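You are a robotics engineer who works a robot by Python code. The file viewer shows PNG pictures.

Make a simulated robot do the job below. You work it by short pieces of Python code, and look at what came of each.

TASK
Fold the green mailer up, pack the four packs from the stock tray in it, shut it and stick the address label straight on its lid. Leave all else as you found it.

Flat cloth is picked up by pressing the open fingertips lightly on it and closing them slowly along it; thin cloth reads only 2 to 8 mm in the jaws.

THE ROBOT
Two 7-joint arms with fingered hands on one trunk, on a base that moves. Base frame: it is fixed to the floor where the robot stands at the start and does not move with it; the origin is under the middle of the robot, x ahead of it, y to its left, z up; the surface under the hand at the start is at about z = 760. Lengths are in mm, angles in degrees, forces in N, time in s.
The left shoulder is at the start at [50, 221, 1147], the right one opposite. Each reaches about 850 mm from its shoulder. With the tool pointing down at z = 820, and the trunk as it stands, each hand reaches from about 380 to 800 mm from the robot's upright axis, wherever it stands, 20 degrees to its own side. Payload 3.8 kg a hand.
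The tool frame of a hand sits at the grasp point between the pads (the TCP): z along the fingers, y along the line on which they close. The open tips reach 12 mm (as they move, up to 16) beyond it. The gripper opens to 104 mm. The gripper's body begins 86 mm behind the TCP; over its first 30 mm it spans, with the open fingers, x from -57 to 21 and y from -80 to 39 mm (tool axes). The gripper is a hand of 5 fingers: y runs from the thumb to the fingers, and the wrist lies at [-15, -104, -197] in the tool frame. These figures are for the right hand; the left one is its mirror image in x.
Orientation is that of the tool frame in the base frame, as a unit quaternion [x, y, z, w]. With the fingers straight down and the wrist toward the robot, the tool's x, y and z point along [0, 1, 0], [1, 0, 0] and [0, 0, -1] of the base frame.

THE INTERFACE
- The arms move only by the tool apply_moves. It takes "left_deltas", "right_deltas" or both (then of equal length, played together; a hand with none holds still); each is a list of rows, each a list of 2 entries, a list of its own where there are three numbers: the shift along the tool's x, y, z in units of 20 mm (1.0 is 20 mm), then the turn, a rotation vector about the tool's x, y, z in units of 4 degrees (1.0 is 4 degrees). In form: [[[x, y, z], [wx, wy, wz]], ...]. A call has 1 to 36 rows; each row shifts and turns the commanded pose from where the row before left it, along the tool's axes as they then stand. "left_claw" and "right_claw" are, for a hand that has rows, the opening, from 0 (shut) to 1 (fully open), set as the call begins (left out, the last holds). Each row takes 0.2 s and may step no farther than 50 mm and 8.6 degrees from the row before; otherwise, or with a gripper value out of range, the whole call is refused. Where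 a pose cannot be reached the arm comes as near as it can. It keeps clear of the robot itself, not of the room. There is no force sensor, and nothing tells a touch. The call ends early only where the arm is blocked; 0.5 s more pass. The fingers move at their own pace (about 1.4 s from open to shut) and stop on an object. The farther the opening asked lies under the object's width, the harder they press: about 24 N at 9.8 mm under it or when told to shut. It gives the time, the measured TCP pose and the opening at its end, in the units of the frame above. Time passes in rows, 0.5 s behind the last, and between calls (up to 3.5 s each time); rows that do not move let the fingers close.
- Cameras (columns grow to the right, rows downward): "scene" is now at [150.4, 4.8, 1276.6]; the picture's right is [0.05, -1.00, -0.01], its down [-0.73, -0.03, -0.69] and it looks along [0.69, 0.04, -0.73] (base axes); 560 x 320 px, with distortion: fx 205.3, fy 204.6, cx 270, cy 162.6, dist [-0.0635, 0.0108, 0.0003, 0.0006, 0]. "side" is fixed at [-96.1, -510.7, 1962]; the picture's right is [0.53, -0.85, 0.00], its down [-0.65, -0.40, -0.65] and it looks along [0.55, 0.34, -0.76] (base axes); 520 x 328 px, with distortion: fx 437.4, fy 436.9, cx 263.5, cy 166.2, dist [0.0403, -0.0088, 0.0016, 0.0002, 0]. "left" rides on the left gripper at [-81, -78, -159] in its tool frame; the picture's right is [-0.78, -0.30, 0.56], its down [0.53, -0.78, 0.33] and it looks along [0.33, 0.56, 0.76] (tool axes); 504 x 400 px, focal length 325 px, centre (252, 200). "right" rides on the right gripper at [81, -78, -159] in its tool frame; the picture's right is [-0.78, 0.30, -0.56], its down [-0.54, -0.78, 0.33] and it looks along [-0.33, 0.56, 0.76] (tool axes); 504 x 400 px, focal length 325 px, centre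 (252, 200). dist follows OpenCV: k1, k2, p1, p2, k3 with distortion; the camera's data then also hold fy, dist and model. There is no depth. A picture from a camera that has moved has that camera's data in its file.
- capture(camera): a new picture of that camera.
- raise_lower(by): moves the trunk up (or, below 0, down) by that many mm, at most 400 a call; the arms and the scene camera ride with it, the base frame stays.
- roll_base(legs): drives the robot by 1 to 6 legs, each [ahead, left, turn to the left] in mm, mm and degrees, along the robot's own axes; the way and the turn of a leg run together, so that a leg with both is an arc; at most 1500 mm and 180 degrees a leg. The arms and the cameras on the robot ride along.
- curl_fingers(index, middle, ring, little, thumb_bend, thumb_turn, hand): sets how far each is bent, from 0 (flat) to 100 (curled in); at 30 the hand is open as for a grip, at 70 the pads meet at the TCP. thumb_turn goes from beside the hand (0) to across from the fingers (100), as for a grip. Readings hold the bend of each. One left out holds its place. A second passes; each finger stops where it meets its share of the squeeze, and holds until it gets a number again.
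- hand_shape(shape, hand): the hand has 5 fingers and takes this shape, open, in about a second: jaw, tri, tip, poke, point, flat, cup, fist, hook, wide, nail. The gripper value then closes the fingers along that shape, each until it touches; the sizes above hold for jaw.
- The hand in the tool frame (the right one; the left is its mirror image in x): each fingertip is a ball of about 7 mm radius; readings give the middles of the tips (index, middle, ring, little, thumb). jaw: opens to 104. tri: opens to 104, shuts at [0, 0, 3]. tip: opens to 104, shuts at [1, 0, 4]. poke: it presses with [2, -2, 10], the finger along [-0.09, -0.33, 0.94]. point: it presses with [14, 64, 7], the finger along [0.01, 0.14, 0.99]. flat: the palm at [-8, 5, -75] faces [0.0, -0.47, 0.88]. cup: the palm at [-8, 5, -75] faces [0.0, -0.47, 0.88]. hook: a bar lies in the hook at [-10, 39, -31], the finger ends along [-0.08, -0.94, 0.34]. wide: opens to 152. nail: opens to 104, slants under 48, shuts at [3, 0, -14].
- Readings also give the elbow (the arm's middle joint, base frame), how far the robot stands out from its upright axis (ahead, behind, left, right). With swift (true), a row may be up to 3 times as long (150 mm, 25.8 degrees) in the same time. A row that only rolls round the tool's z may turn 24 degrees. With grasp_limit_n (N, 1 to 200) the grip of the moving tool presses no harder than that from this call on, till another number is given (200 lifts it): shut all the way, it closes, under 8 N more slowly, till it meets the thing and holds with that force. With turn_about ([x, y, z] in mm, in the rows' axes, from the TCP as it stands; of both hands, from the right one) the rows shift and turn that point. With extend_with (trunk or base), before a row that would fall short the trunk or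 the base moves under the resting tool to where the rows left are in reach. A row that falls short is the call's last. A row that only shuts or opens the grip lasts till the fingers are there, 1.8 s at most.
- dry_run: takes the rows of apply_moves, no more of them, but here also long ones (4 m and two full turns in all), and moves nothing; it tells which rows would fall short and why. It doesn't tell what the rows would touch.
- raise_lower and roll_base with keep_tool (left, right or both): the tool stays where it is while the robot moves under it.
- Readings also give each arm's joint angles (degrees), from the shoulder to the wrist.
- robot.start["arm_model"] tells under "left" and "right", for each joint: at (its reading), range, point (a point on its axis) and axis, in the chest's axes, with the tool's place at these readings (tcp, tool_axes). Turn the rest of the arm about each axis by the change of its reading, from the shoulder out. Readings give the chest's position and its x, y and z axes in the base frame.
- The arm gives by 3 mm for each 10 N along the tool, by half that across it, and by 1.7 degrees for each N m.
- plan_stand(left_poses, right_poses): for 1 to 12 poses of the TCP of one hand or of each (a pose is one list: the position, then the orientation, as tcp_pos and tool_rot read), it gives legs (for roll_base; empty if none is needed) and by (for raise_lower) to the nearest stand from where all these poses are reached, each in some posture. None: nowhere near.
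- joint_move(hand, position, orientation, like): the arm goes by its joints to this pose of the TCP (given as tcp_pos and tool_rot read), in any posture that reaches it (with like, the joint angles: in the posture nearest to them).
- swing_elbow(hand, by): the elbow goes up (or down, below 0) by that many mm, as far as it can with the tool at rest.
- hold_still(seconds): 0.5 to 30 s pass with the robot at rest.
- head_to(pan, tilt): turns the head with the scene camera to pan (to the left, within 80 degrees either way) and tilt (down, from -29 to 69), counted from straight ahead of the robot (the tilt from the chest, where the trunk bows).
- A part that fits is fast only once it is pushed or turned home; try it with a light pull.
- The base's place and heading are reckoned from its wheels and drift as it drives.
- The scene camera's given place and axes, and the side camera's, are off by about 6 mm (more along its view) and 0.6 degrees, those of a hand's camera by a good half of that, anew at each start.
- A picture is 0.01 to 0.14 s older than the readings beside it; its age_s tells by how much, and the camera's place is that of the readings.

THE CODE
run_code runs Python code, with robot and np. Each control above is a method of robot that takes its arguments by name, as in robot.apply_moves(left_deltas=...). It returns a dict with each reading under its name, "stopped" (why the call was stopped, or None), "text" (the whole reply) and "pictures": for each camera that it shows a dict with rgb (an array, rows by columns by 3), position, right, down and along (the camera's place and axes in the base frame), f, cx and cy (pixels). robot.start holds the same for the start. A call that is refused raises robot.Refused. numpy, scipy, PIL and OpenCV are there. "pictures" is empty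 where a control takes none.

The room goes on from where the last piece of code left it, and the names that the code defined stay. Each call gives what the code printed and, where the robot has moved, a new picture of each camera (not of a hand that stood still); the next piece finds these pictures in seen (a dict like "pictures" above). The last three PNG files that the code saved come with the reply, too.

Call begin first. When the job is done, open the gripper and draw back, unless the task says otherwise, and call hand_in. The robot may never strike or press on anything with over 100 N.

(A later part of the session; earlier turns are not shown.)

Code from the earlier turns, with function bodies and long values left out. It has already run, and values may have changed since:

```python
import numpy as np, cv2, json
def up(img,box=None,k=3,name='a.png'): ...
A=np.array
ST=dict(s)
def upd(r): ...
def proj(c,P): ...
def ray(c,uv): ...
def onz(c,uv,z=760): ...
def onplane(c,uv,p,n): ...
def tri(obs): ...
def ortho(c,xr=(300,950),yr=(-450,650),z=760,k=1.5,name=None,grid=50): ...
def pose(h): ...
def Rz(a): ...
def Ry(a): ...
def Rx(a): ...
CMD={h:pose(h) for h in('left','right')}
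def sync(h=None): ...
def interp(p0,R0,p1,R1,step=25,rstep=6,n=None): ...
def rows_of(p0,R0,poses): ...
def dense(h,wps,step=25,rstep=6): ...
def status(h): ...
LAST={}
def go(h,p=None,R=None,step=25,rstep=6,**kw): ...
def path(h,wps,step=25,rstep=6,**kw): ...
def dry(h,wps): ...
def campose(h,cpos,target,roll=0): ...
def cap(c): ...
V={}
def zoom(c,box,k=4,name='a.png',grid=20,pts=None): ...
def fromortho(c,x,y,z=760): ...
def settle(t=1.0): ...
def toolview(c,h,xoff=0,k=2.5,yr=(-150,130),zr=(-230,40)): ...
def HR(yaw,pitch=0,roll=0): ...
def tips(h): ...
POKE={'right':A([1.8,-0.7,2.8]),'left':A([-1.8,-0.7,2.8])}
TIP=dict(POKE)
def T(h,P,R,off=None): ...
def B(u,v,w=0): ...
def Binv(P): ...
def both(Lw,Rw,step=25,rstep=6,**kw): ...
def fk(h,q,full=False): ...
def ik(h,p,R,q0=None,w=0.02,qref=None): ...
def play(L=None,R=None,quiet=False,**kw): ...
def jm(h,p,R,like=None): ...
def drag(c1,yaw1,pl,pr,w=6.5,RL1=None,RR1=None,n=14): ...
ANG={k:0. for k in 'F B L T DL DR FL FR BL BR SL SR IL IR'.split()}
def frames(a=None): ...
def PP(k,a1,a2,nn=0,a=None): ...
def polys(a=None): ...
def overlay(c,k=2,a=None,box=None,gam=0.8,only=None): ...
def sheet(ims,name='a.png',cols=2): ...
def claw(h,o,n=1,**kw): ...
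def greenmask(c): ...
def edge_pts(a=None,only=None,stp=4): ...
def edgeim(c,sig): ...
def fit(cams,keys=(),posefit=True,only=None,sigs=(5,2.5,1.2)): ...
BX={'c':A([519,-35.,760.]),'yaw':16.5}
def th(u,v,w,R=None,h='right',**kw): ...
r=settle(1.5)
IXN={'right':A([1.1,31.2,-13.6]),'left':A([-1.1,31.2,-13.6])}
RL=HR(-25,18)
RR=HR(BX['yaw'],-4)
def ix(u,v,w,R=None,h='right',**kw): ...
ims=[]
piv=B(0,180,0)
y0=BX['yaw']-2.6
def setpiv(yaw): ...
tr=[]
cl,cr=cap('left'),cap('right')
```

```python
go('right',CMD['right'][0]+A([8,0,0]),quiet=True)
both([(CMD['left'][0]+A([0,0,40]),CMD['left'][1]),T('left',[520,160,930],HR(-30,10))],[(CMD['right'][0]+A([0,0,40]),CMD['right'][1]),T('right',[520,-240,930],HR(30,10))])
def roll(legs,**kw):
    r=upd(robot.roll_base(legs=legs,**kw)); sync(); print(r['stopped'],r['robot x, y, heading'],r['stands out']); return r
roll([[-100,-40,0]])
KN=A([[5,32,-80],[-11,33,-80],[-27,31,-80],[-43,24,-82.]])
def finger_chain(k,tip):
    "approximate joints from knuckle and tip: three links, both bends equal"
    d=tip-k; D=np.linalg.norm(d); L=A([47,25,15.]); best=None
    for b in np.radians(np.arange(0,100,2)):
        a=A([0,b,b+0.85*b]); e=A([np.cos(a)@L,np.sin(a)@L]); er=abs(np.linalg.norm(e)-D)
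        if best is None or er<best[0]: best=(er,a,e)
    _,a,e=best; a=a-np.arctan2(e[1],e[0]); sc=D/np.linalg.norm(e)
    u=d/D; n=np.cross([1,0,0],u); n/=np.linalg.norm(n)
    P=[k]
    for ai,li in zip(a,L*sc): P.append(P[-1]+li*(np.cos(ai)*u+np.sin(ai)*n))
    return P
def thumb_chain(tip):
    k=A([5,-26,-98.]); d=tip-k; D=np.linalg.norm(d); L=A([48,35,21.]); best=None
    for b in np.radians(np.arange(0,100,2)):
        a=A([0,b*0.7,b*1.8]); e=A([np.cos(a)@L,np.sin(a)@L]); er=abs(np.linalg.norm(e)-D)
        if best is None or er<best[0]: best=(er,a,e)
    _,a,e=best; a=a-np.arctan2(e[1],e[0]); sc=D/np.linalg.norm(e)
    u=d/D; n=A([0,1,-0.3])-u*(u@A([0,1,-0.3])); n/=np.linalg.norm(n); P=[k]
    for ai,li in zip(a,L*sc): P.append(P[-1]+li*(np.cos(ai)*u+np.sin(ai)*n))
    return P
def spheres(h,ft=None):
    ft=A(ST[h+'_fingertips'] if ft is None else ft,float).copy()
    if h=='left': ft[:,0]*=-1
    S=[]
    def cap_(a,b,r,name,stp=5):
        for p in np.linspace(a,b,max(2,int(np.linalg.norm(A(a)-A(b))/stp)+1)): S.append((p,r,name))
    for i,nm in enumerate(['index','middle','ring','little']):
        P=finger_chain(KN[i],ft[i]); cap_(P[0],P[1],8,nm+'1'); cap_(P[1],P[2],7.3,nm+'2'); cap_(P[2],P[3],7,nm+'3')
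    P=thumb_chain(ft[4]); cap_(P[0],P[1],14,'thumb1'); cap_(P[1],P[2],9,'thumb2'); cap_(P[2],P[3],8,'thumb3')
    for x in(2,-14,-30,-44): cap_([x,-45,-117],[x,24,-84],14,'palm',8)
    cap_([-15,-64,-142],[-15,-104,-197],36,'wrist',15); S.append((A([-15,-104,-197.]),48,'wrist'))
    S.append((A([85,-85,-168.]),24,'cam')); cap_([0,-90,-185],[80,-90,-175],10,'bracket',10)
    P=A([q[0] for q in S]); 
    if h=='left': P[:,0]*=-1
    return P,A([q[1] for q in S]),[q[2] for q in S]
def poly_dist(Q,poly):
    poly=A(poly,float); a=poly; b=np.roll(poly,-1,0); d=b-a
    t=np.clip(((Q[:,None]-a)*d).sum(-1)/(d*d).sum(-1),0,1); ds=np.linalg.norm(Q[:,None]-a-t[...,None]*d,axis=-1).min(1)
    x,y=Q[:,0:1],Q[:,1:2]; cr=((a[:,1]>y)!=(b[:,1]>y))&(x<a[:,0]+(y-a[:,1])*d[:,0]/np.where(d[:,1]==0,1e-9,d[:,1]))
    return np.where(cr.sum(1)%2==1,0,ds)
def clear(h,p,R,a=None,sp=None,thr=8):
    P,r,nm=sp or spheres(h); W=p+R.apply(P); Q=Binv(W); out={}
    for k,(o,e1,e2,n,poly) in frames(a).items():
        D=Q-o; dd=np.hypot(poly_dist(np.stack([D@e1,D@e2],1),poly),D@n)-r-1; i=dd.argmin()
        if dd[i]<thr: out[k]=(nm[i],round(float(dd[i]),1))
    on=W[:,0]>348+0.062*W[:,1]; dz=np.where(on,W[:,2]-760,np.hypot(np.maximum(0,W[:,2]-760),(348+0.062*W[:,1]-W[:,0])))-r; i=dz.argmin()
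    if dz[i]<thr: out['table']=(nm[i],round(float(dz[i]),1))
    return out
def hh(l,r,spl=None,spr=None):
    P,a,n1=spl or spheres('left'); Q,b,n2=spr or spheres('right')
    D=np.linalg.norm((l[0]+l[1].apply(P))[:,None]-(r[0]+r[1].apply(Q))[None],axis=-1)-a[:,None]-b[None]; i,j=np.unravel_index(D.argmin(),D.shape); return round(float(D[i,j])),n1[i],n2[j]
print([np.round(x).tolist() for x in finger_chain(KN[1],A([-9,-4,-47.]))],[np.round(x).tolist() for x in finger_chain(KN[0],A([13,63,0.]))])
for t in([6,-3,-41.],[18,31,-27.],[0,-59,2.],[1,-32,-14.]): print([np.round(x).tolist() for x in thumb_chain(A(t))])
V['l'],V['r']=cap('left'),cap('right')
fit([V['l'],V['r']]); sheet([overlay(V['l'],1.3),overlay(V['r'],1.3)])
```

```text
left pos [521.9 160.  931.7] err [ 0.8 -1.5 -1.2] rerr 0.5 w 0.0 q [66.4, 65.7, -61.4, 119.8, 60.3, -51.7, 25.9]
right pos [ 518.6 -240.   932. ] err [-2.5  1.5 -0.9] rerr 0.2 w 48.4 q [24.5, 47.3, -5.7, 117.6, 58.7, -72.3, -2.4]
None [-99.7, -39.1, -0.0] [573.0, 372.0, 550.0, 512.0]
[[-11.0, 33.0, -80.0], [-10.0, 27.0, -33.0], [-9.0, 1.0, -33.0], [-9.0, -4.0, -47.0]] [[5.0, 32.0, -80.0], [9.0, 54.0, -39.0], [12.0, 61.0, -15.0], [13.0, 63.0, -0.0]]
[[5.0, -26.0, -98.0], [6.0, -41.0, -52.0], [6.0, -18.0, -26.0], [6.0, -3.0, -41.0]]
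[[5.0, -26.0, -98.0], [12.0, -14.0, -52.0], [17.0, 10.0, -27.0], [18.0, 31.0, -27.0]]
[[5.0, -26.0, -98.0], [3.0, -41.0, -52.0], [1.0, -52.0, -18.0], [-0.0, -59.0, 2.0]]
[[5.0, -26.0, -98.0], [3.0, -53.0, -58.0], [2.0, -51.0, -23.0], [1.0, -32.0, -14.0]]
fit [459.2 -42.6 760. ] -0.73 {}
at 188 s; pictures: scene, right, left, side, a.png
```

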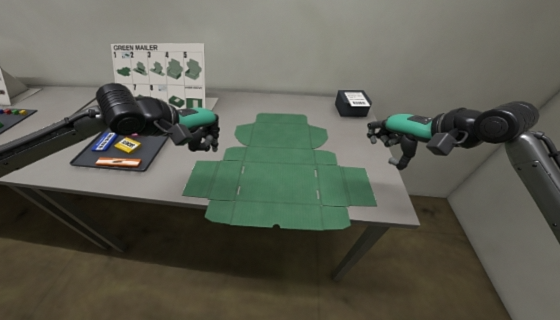

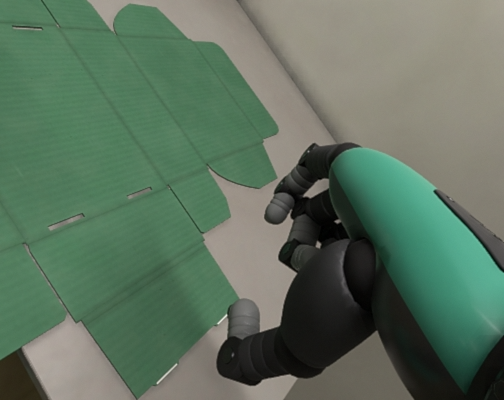

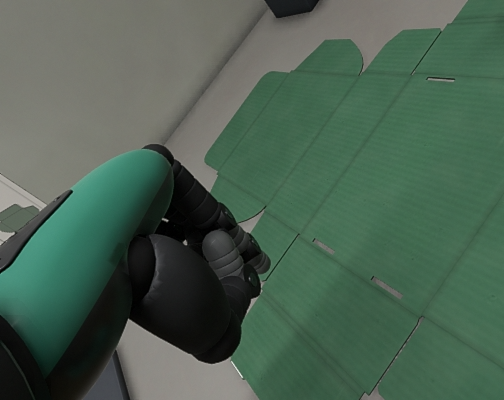

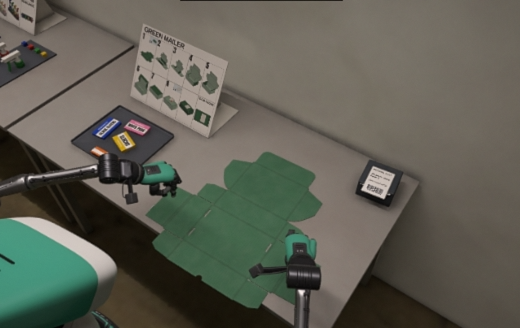

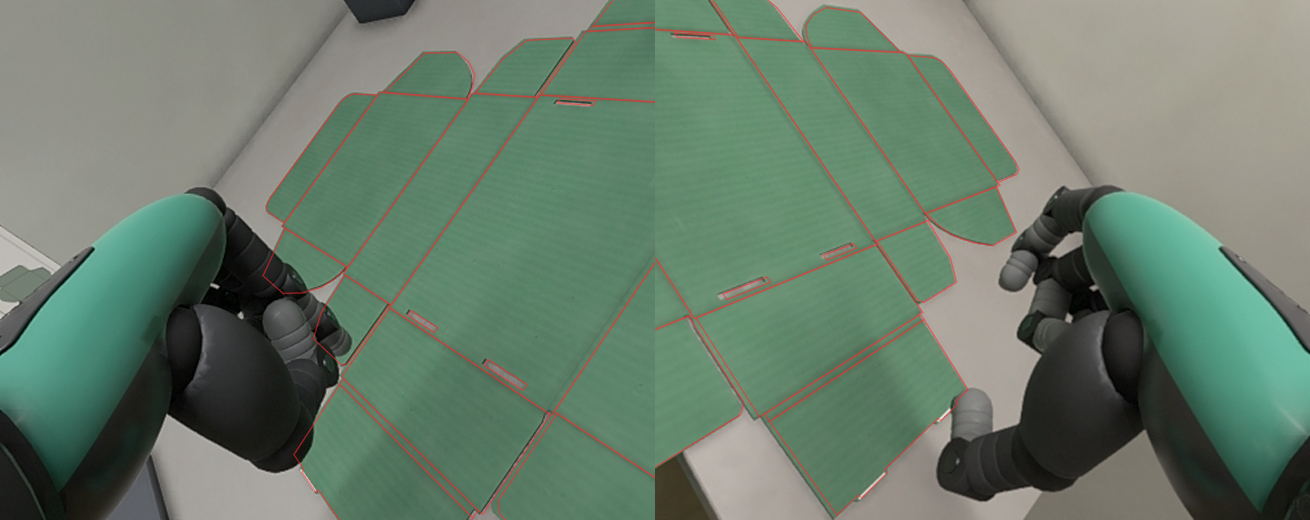

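```python
def stick(h):
    upd(robot.hand_shape(shape='point',hand=h)); upd(robot.curl_fingers(index=0,hand=h)); r=settle(2); TIP[h]=A(r[h+'_fingertips'][0]); print(h,r[h+'_fingertips'])
def shape(h,sh,t=1.5):
    upd(robot.hand_shape(shape=sh,hand=h)); r=settle(t); TIP[h]=A(r[h+'_fingertips'][0]); print(h,sh,r[h+'_fingertips'])
stick('right')
hold=T('left',B(20,50,6.5),HR(-60,12))
spl,spr=spheres('left'),spheres('right')
def Fp(a,r=58,v=-60,off=-8): return T('right',PP('F',v,r,off,{'F':a}),HR(15,np.interp(a,[0,40,90,140],[35,25,0,-10])))
for a in (0,20,45,70,90,110,130,145):
    w=Fp(a); print(a,clear('right',*w,{'F':a},spr),clear('left',*hold,{'F':a},spl,15),hh(hold,w,spl,spr),ik('right',*w)[0].round(),round(ik('right',*w)[1]))
```

```text
right [[12.0, 96.2, -24.6], [-10.0, -6.6, -57.6], [-25.2, -9.2, -63.2], [-36.2, -9.6, -66.8], [18.4, 31.2, -26.7]]
0 {'F': ('index2', -8.1)} {'floor': ('index3', -1.4), 'table': ('index3', 0.6)} (178, 'index3', 'index3') [ -6.  43. -53. 113. -73. -41. 101.] 0
20 {'F': ('index2', -3.4)} {'floor': ('index3', -1.4), 'table': ('index3', 0.6)} (176, 'thumb2', 'index3') [-36.  -1. -11. 122.  16. -13. -27.] 0
45 {'F': ('index3', 0.0)} {'floor': ('index3', -1.4), 'table': ('index3', 0.6)} (166, 'index1', 'index3') [-34.   2. -14. 131.  -3. -30.  -5.] 0
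70 {'F': ('index3', -0.0)} {'floor': ('index3', -1.4), 'table': ('index3', 0.6)} (150, 'index1', 'index3') [-13.  27. -26. 137.  -6. -62.  26.] 0
90 {'F': ('index3', -0.0)} {'floor': ('index3', -1.4), 'table': ('index3', 0.6)} (135, 'index1', 'index3') [  5.  31. -31. 135.   8. -81.  30.] 0
110 {'F': ('index3', -0.0)} {'floor': ('index3', -1.4), 'table': ('index3', 0.6)} (121, 'index1', 'index3') [ 13.  30. -32. 131.  14. -86.  30.] 0
130 {'F': ('index3', 0.0)} {'floor': ('index3', -1.4), 'F': ('thumb1', 6.5), 'table': ('index3', 0.6)} (110, 'index1', 'index3') [ 20.  29. -33. 125.  19. -90.  29.] 0
145 {'F': ('index3', 0.0)} {'floor': ('index3', -1.4), 'F': ('thumb1', -5.2), 'table': ('index3', 0.6)} (104, 'index1', 'index3') [ 23.  28. -34. 121.  21. -90.  28.] 0
at 193 s; pictures: scene, side
```

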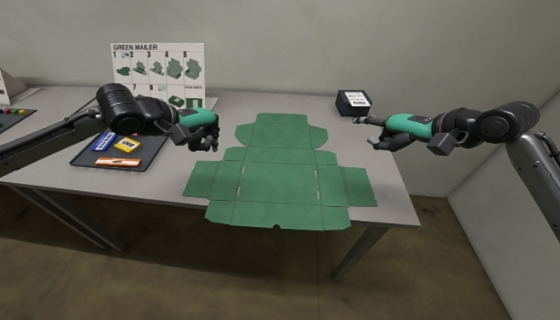

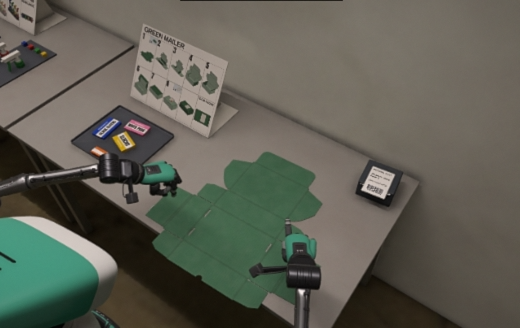

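```python
def Fp(a,r=62,v=-60,off=-8): return T('right',PP('F',v,r,off,{'F':a}),HR(np.interp(a,[0,90],[40,20]),np.interp(a,[0,40,90,140],[25,20,0,-10])))
R0=Fp(0)[1]
pre=[T('right',B(-195,-100,90),R0),T('right',B(-195,-100,-18),R0),T('right',B(-144,-60,-18),R0)]
for w in pre+[Fp(0),Fp(15)]: print(clear('right',*w,None,spr),ik('right',*w)[0].round())
r=dry('right',pre+[Fp(a) for a in (0,20,45,70,90)])
path('left',[T('left',B(20,50,60),hold[1]),T('left',B(20,50,14),hold[1]),hold],step=20)
path('right',pre)
```

```text
{} [-45.  38.   7. 140.  61. -26. -38.]
{} [-29.  54. -20. 119.  44.  -1. -17.]
{'F': ('index2', -2.5)} [-17.  43. -24. 115.  45. -12. -22.]
{'F': ('index2', -7.6)} [-18.  43. -22. 117.  45. -14. -22.]
{'F': ('index3', 0.3)} [-23.  35. -15. 123.  36. -23. -19.]
every row is in reach
right fingertips at the last pose, as now bent (base frame): [[370.0, -102.0, 822.0], [281.0, -158.0, 855.0], [284.0, -173.0, 861.0], [288.0, -185.0, 865.0], [307.0, -118.0, 823.0]]
left pos [482.6   8.9 773.7] err [1.2 0.9 4.3] rerr 0.4 w 0.0 q [60.9, 35.1, -68.7, 78.4, 86.8, -37.8, -34.7]
right pos [ 261.9 -159.8  677.6] err [-1.4 -0.5 -1.4] rerr 0.3 w 50.4 q [-21.7, 31.3, -13.9, 115.0, 59.7, -21.3, -46.0]
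at 201 s; pictures: scene, right, left, side
```

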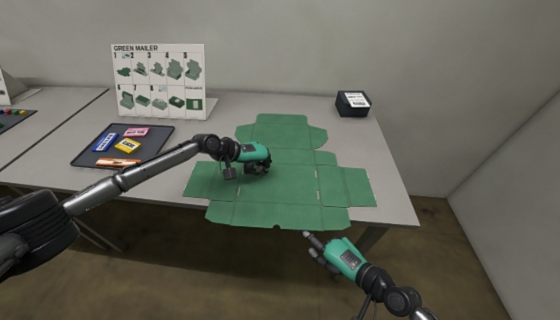

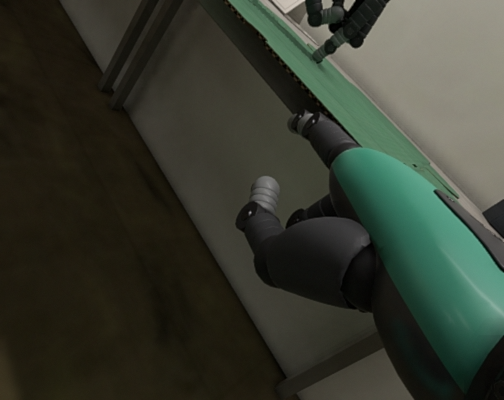

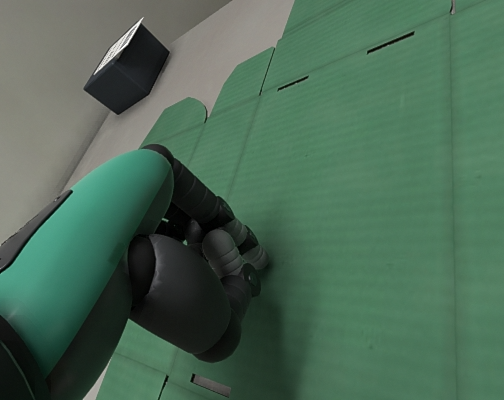

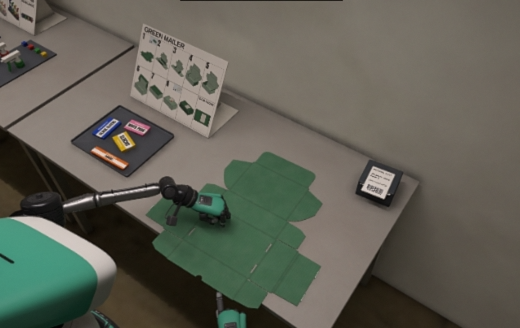

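```python
def look(k=1.3,cams=('scene','side','left','right'),name='a.png',ov=True):
    C={n:cap(n) for n in cams}; LAST['C']=C; show(C,k,name,ov); return C
def show(C=None,k=1.3,name='a.png',ov=True):
    C=C or LAST['C']; ims=[]
    for n,c in C.items():
        if n in('scene','side'):
            u,v=proj(c,B(40,0,50)); w,hh_=(130,100) if n=='side' else (140,108)
            u=int(np.clip(u,w,c['rgb'].shape[1]-w)); v=int(np.clip(v,hh_,c['rgb'].shape[0]-hh_))
            ims.append(overlay(c,k*252/w,box=(u-w,v-hh_,u+w,v+hh_),only=None if ov else ['none']))
        else: ims.append(overlay(c,k,only=None if ov else ['none']))
    sheet(ims,name)
path('right',[Fp(a) for a in range(0,91,10)],step=10)
ANG['F']=90; C=look(name='a.png')
path('right',[Fp(a) for a in range(80,19,-10)],step=10)
ANG['F']=60; C=look(name='b.png')
```

```text
right pos [ 281.8 -145.8  797.2] err [-1.8 -0.2 -1.2] rerr 0.4 w 38.9 q [-4.5, 11.6, -17.3, 135.3, 5.8, -82.9, 3.2]
right pos [ 259.4 -155.1  714.2] err [ 0.2  1.6 -0.9] rerr 0.3 w 50.4 q [-23.9, 34.4, -14.4, 125.0, 31.8, -24.6, -13.9]
at 209 s; pictures: scene, right, side, a.png, b.png
```

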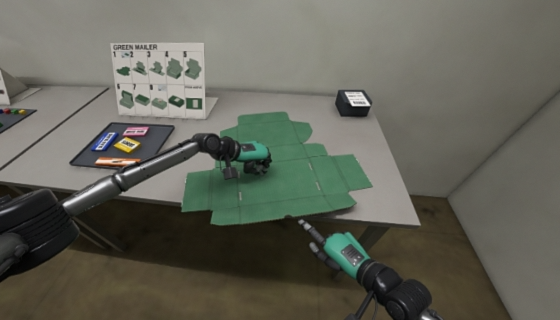

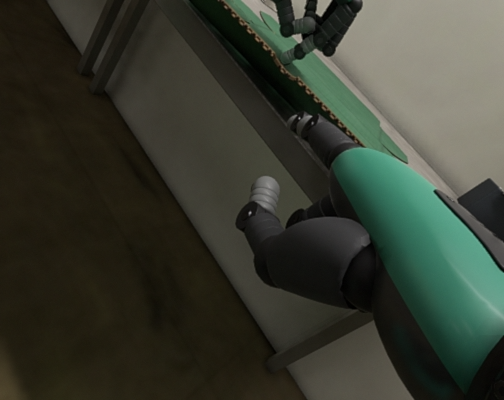

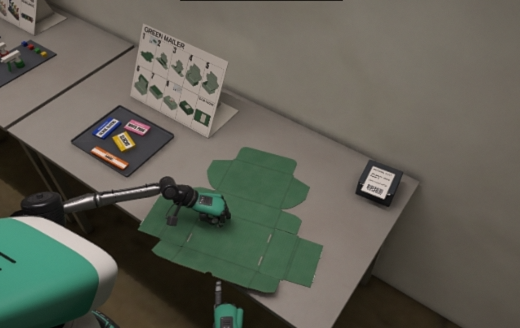

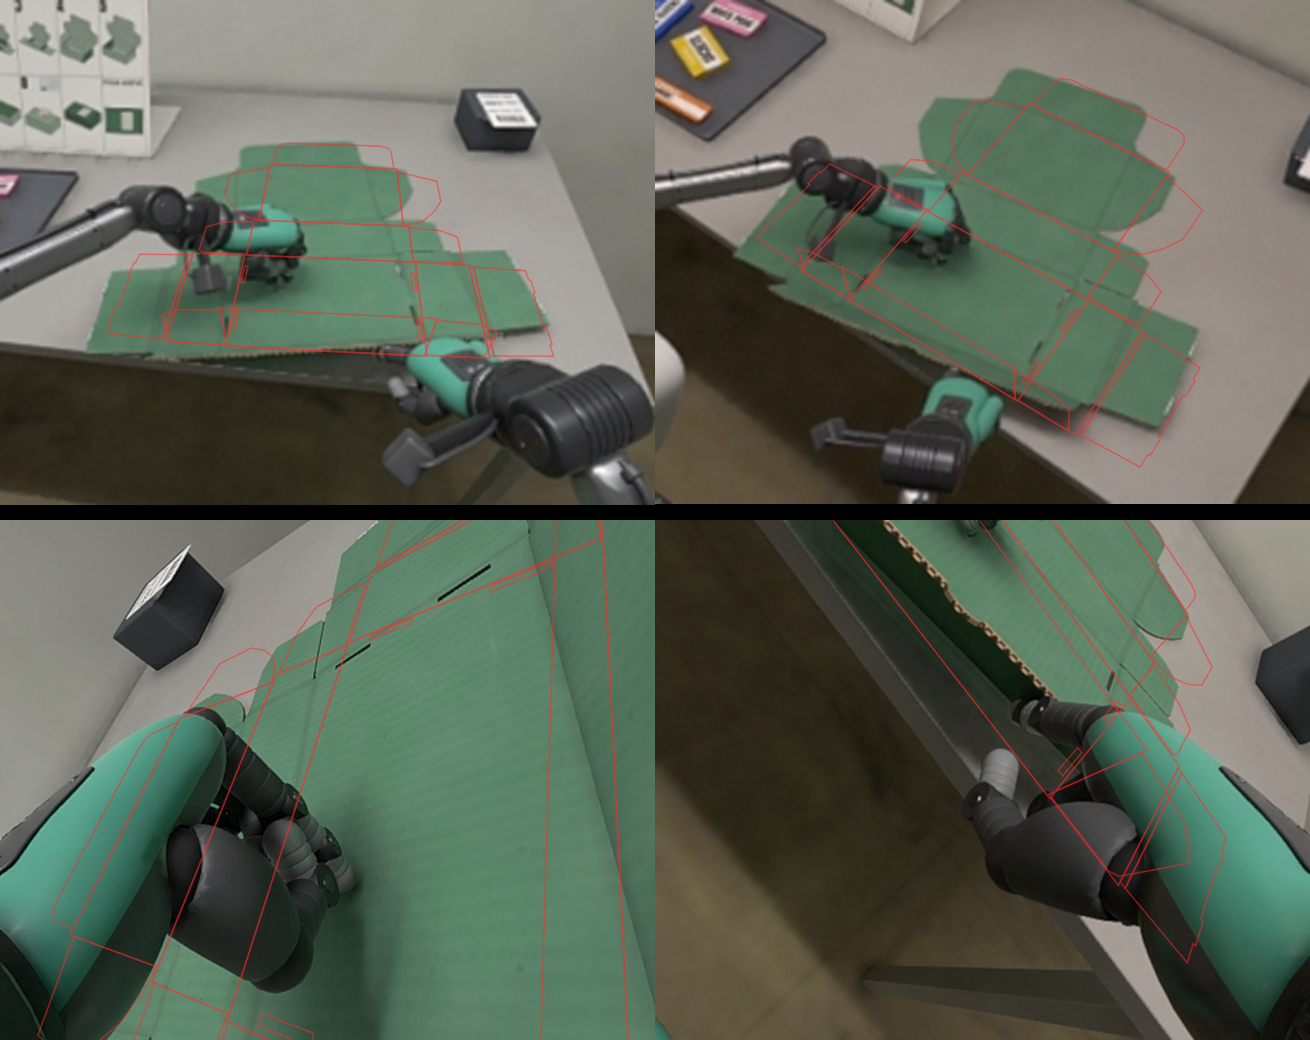

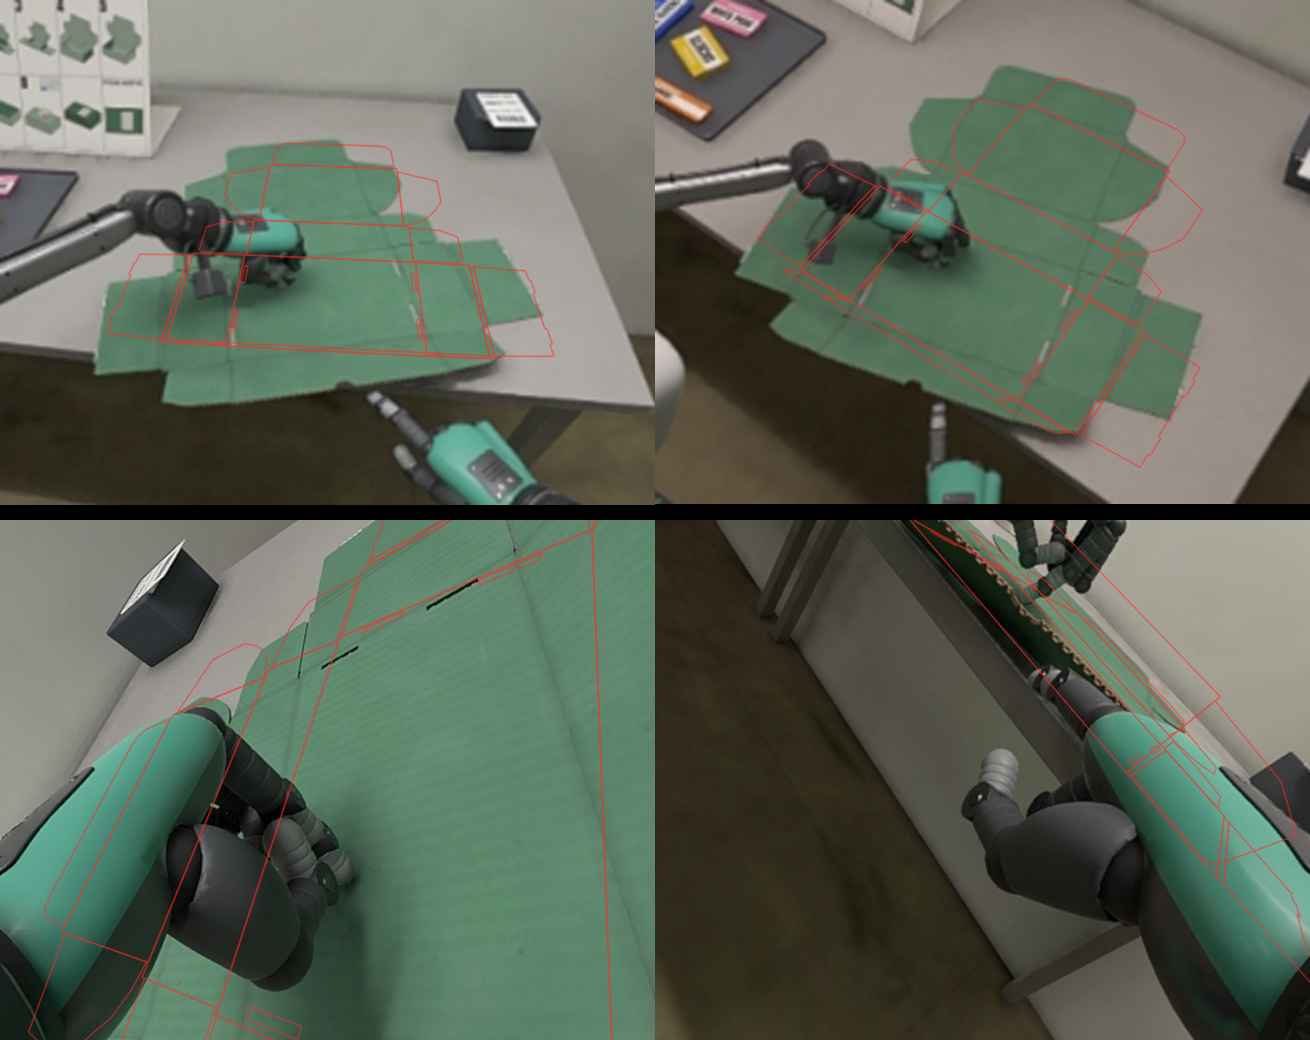

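```python
path('right',[T('right',A([265,-130,775]),CMD['right'][1]),T('right',A([280,-200,900]),HR(30,10))])
go('left',CMD['left'][0]+A([0,0,40]),quiet=True)
def viewpose(): both([T('left',[430,150,930],HR(-30,10),POKE['left'])],[T('right',[430,-230,930],HR(30,10),POKE['right'])])
viewpose()
piv=B(20,50,0); BX['yaw']=13; BX['c']=piv-Rz(13).apply([20,50,0]); ANG['F']=25
C=look(); fit([C['left'],C['right']],['F']); show()
```

```text
STOPPED None ['right hand out of reach, approached as far as the arm can: row 7 (row 7: joint 4 at its end (1 is at the shoulder); short by 13.0 mm and 1.0 degrees)']
right pos [ 206.9 -222.7  784.1] err [ -0.8  32.9 -75. ] rerr 7.0 w 50.5 q [-46.6, 44.0, 9.2, 143.8, 37.3, -30.9, -6.2]
Traceback (most recent call last):
  File "code36", line 2, in <module>
    path('right',[T('right',A([265,-130,775]),CMD['right'][1]),T('right',A([280,-200,900]),HR(30,10))])
    ~~~~^^^^^^^^^^^^^^^^^^^^^^^^^^^^^^^^^^^^^^^^^^^^^^^^^^^^^^^^^^^^^^^^^^^^^^^^^^^^^^^^^^^^^^^^^^^^^^^
  File "code3", line 51, in path
    return play(**{('L' if h=='left' else 'R'):t},**kw)
  File "code16", line 36, in play
    raise RuntimeError('move fell short')
RuntimeError: move fell short
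at 210 s; pictures: scene, right, side
```

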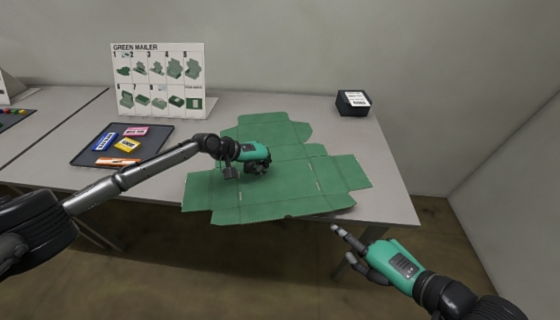

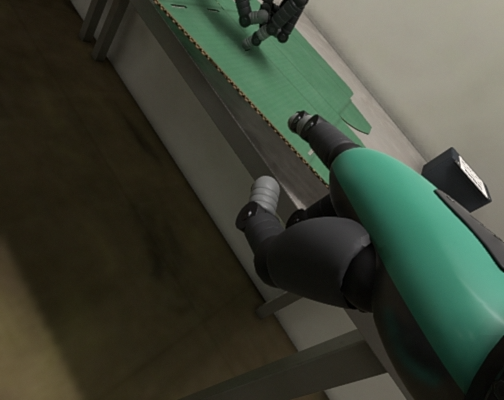

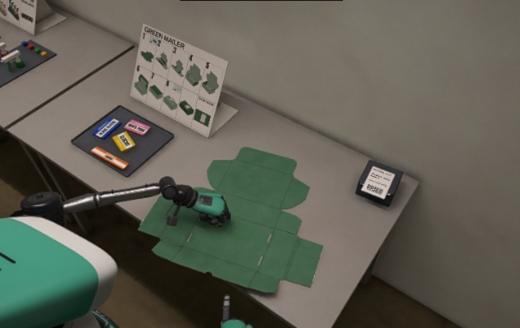

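```python
path('right',[(A([270,-260,850.]),HR(30,10))])
go('left',CMD['left'][0]+A([0,0,40]),quiet=True)
def viewpose(): both([T('left',[430,150,930],HR(-30,10),POKE['left'])],[T('right',[430,-230,930],HR(30,10),POKE['right'])])
viewpose()
piv=B(20,50,0); BX['yaw']=13; BX['c']=piv-Rz(13).apply([20,50,0]); ANG['F']=25
C=look(); fit([C['left'],C['right']],['F']); show()
```

```text
STOPPED None ['right hand out of reach, approached as far as the arm can: row 1 (row 1: joint 4 at its end (1 is at the shoulder); short by 12.0 mm and 1.0 degrees)']
right pos [ 217.3 -227.8  791.2] err [-52.7  32.2 -58.8] rerr 6.5 w 50.5 q [-44.5, 44.4, 10.3, 143.8, 39.3, -33.7, -6.4]
Traceback (most recent call last):
  File "code37", line 2, in <module>
    path('right',[(A([270,-260,850.]),HR(30,10))])
    ~~~~^^^^^^^^^^^^^^^^^^^^^^^^^^^^^^^^^^^^^^^^^^
  File "code3", line 51, in path
    return play(**{('L' if h=='left' else 'R'):t},**kw)
  File "code16", line 36, in play
    raise RuntimeError('move fell short')
RuntimeError: move fell short
at 211 s; pictures: scene, right, side
```

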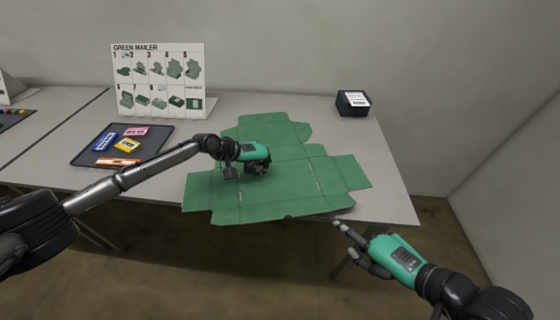

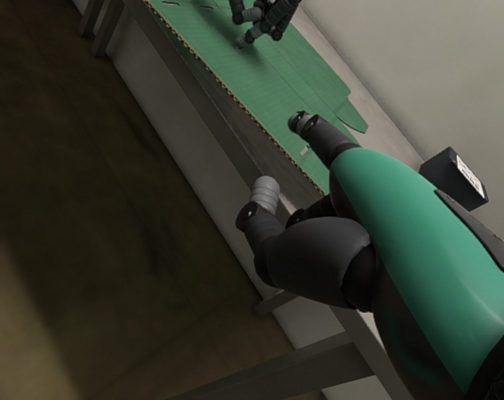

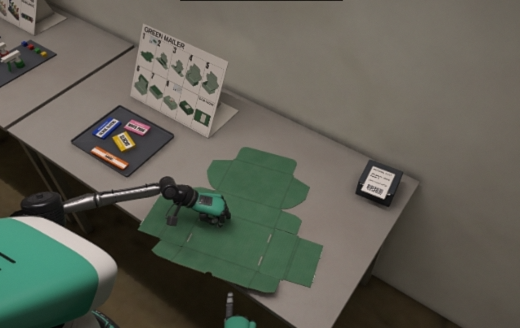

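```python
def trunk(by,**kw):
    r=upd(robot.raise_lower(by=by,**kw)); sync(); print(r['stopped'],r['chest position'],r['chest axes'][2],r['trunk travel left (down, up)']); return r
trunk(70)
go('right',CMD['right'][0]+A([90,0,10]))
def viewpose(): both([T('left',[430,150,930],HR(-30,10),POKE['left'])],[T('right',[430,-230,930],HR(30,10),POKE['right'])])
viewpose()
piv=B(20,50,0); BX['yaw']=13; BX['c']=piv-Rz(13).apply([20,50,0]); ANG['F']=25
C=look(); fit([C['left'],C['right']],['F']); show()
```

```text
None [-112.3, -40.9, 1225.3] [0.0693, -0.0001, 0.9976] [-295.0, 161.0]
right pos [ 307.5 -227.1  872.1] err [-1.5 -0.5  1.1] rerr 0.3 w 50.5 q [-13.0, 51.8, -8.1, 128.2, 43.9, -40.7, 1.3]
left pos [430.9 150.  932. ] err [-0.2 -1.5 -0.9] rerr 0.4 w 0.0 q [30.3, 50.3, -30.8, 108.8, 52.5, -55.3, 6.1]
right pos [ 432.6 -231.7  932.5] err [ 1.5 -0.2 -0.4] rerr 0.4 w 50.5 q [24.8, 42.7, -21.2, 108.5, 50.0, -61.4, -0.4]
fit [464.4 -37.8 760. ] 11.65 {'F': 35.1}
at 216 s; pictures: scene, right, left, side, a.png
```

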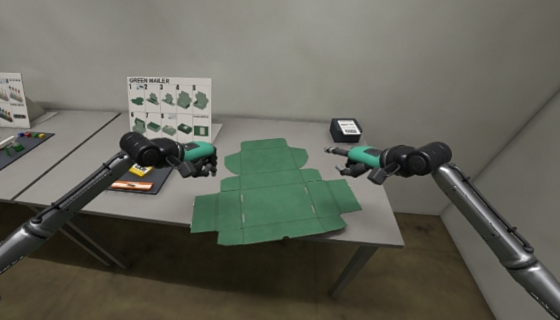

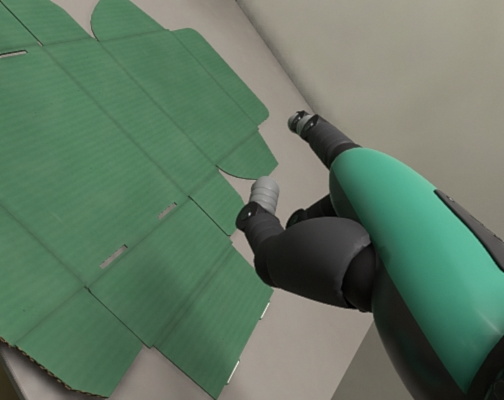

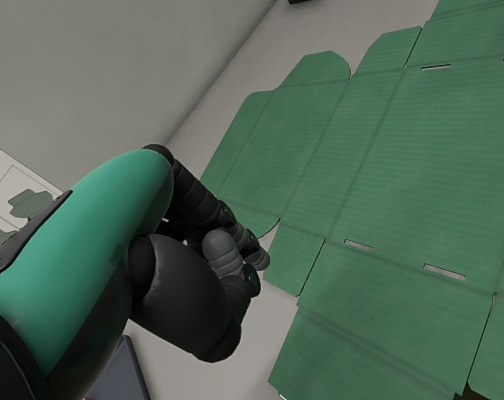

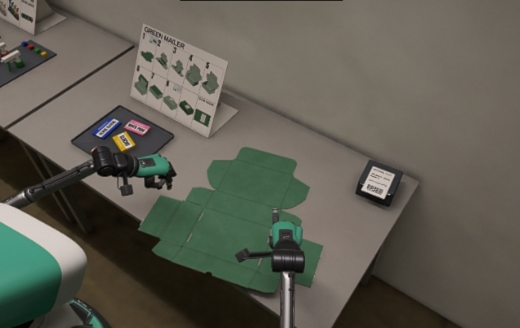

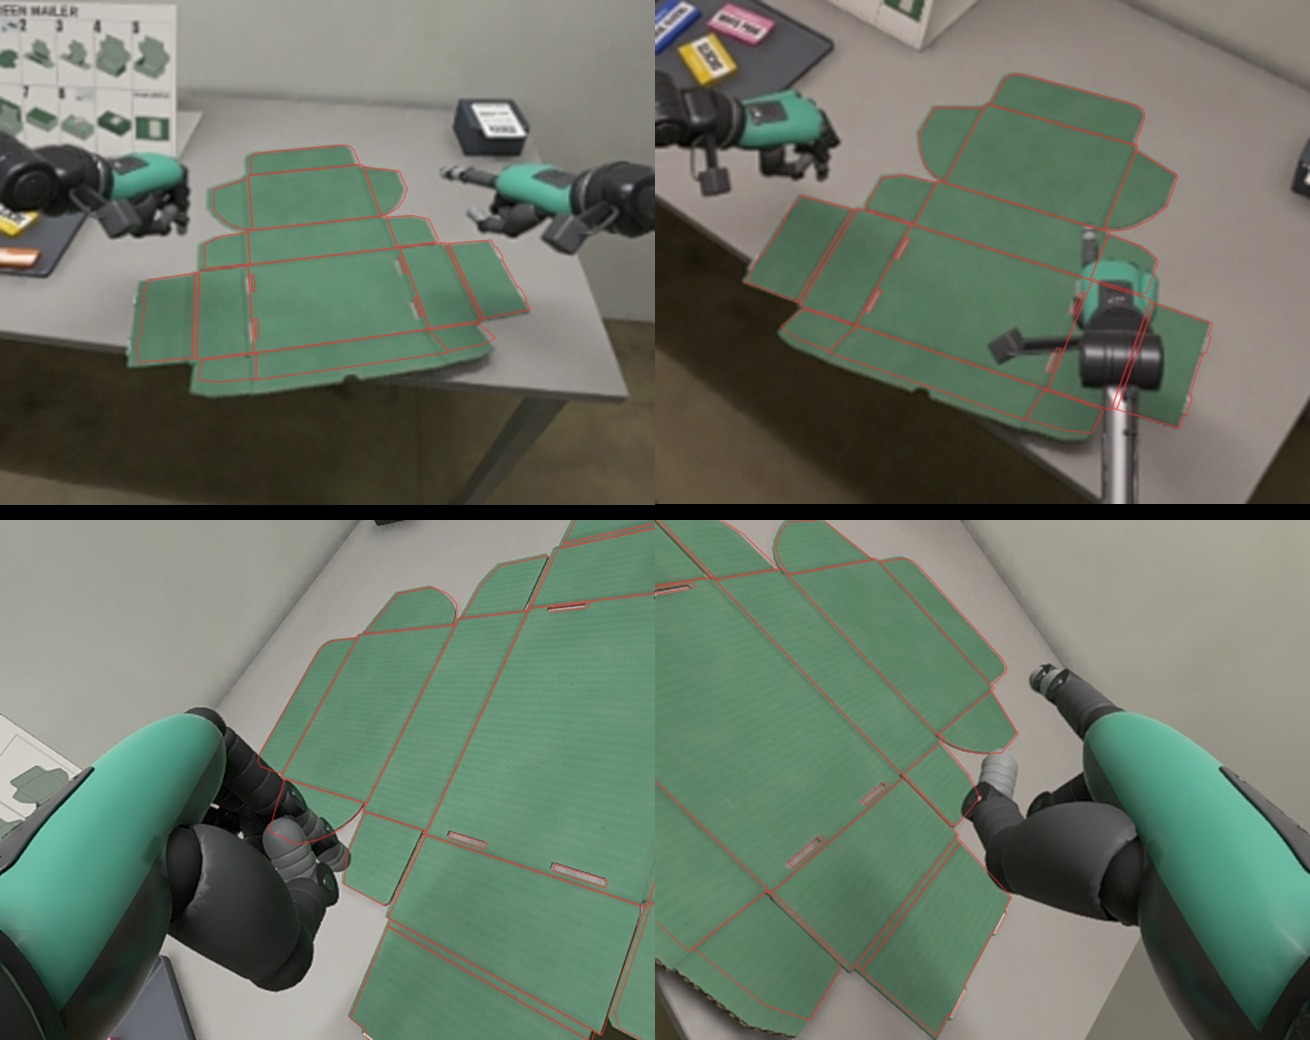

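```python
ANG['F']=24
shape('left','jaw'); spl=spheres('left')
def BR(yaw,pitch=0,roll=0): return HR(BX['yaw']+yaw,pitch,roll)
def hold2(h,u,v,yaw,w=6,pitch=0,roll=0): return T(h,B(u,v,w),BR(yaw,pitch,roll),A([0,0,2.8]))
def Fp(a,r=56,v=-22,off=-8): return T('right',PP('F',v,r,off,{'F':a}),BR(np.interp(a,[0,90],[25,15]),np.interp(a,[0,40,90,140],[25,20,0,-10])))
hold=hold2('left',20,10,-90,5.5)
print(ik('left',*hold))
for a in (20,45,70,90,110,130,145):
    w=Fp(a); q,e=ik('right',*w); print(a,clear('right',*w,{'F':a},spr),clear('left',*hold,{'F':a},spl,15),hh(hold,w,spl,spr),q.round(),round(e))
R0=Fp(15)[1]
pre=[T('right',B(-190,-60,110),R0),T('right',B(-185,-40,10),R0),T('right',B(-140,-22,8),R0)]
for w in pre: print(clear('right',*w,None,spr),ik('right',*w)[0].round())
```

```text
left jaw [[-6.4, 56.6, 3.2], [11.4, 59.0, 3.6], [28.4, 59.9, -0.1], [43.0, 55.9, -18.2], [-0.6, -58.9, 2.4]]
(array([ 55.35021344,   0.91680608, -37.58210125,  32.02734938,
        65.5051699 , -62.71083883, -72.36700864]), np.float64(0.08923683730053866))
20 {'F': ('index2', -6.2), 'table': ('index3', 7.4)} {'floor': ('middle3', -4.3), 'table': ('middle3', -2.3)} (137, 'index2', 'index3') [-14.  31. -26. 105.  30. -15. -13.] 0
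45 {'F': ('index2', -0.5)} {'floor': ('middle3', -4.3), 'table': ('middle3', -2.3)} (126, 'index1', 'index3') [-15.  28. -23. 112.  20. -28.  -4.] 0
70 {'F': ('index3', -0.0)} {'floor': ('middle3', -4.3), 'table': ('middle3', -2.3)} (107, 'index1', 'index3') [ -5.  32. -29. 118.  14. -48.  11.] 0
90 {'F': ('index3', -0.0)} {'floor': ('middle3', -4.3), 'table': ('middle3', -2.3)} (89, 'index1', 'index3') [  6.  32. -34. 117.  17. -63.  18.] 0
110 {'F': ('index3', -0.0)} {'floor': ('middle3', -4.3), 'table': ('middle3', -2.3)} (69, 'index1', 'index3') [ 14.  30. -37. 113.  21. -69.  17.] 0
130 {'F': ('index3', -0.0)} {'floor': ('middle3', -4.3), 'table': ('middle3', -2.3)} (51, 'index1', 'index3') [ 20.  28. -39. 107.  24. -73.  17.] 0
145 {'F': ('index3', -0.0)} {'floor': ('middle3', -4.3), 'table': ('middle3', -2.3)} (41, 'index1', 'index3') [ 23.  26. -40. 103.  25. -74.  16.] 0
{} [-33.  42.  -9. 129.  36. -21. -11.]
{} [-22.  38. -24. 109.  34.  -8. -14.]
{'F': ('index2', 5.1), 'table': ('index3', 6.5)} [-14.  32. -27. 104.  32. -13. -14.]
at 218 s; pictures: scene, left, side
```

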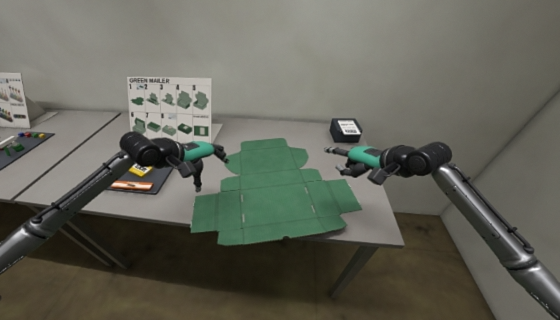

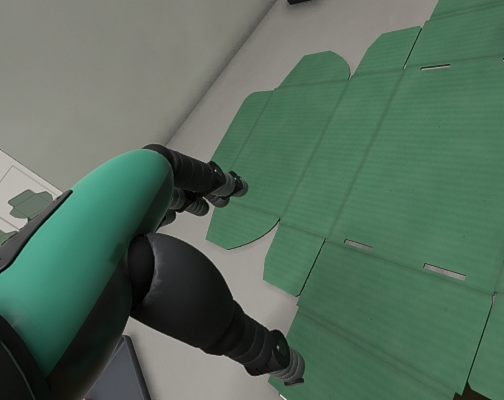

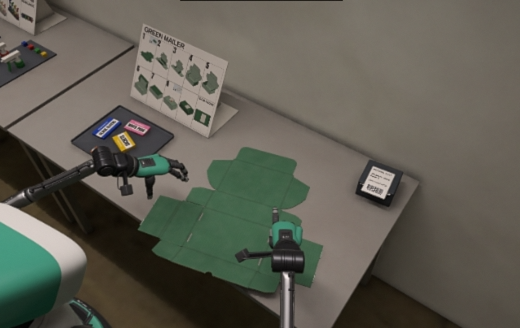

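```python
hold=hold2('left',25,10,-68,6)
print(ik('left',*hold))
path('left',[hold2('left',25,10,-68,70),hold2('left',25,10,-68,14)]); go('left',*hold,step=4)
print(Binv(tips('left')).round(1))
path('right',pre)
path('right',[Fp(a) for a in range(20,91,10)],step=10)
ANG['F']=90; C=look(name='a.png')
path('right',[Fp(a) for a in range(80,29,-10)],step=10)
ANG['F']=55; C=look(name='b.png')
```

```text
(array([ 48.45264748,   9.23403849, -46.05955444,  51.91123241,
        57.58655022, -51.8887186 , -37.3767895 ]), np.float64(0.03308044856930293))
left pos [489.2 -22.4 776.5] err [ 2.3  0.5 -0.3] rerr 0.3 w 103.0 q [49.9, 11.0, -49.6, 53.5, 59.8, -51.3, -34.9]
left pos [489.3 -22.7 774.5] err [2.4 0.2 5.7] rerr 1.0 w 102.2 q [49.5, 10.8, -49.3, 53.0, 60.1, -50.1, -35.7]
[[ 43.1 -45.1  12.1]
 [ 59.6 -39.6  11.2]
 [ 76.5 -34.8  15.6]
 [ 88.3 -25.3  33.8]
 [  4.4  63.9  11.2]]
right pos [ 274.2 -143.   708.5] err [ 0.2 -0.4  0.9] rerr 0.4 w 50.5 q [-12.8, 34.2, -29.0, 104.1, 25.4, -12.3, -5.4]
right pos [ 300.  -132.9  791.1] err [-1.6 -1.9 -1.3] rerr 0.3 w 48.6 q [-1.8, 19.6, -23.4, 117.4, 13.5, -66.7, 3.9]
right pos [ 278.5 -140.9  724.2] err [ 0.8 -0.4 -0.1] rerr 0.5 w 50.2 q [-14.6, 31.1, -25.1, 108.3, 23.1, -19.6, -5.1]
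at 234 s; pictures: scene, right, left, side, a.png, b.png
```

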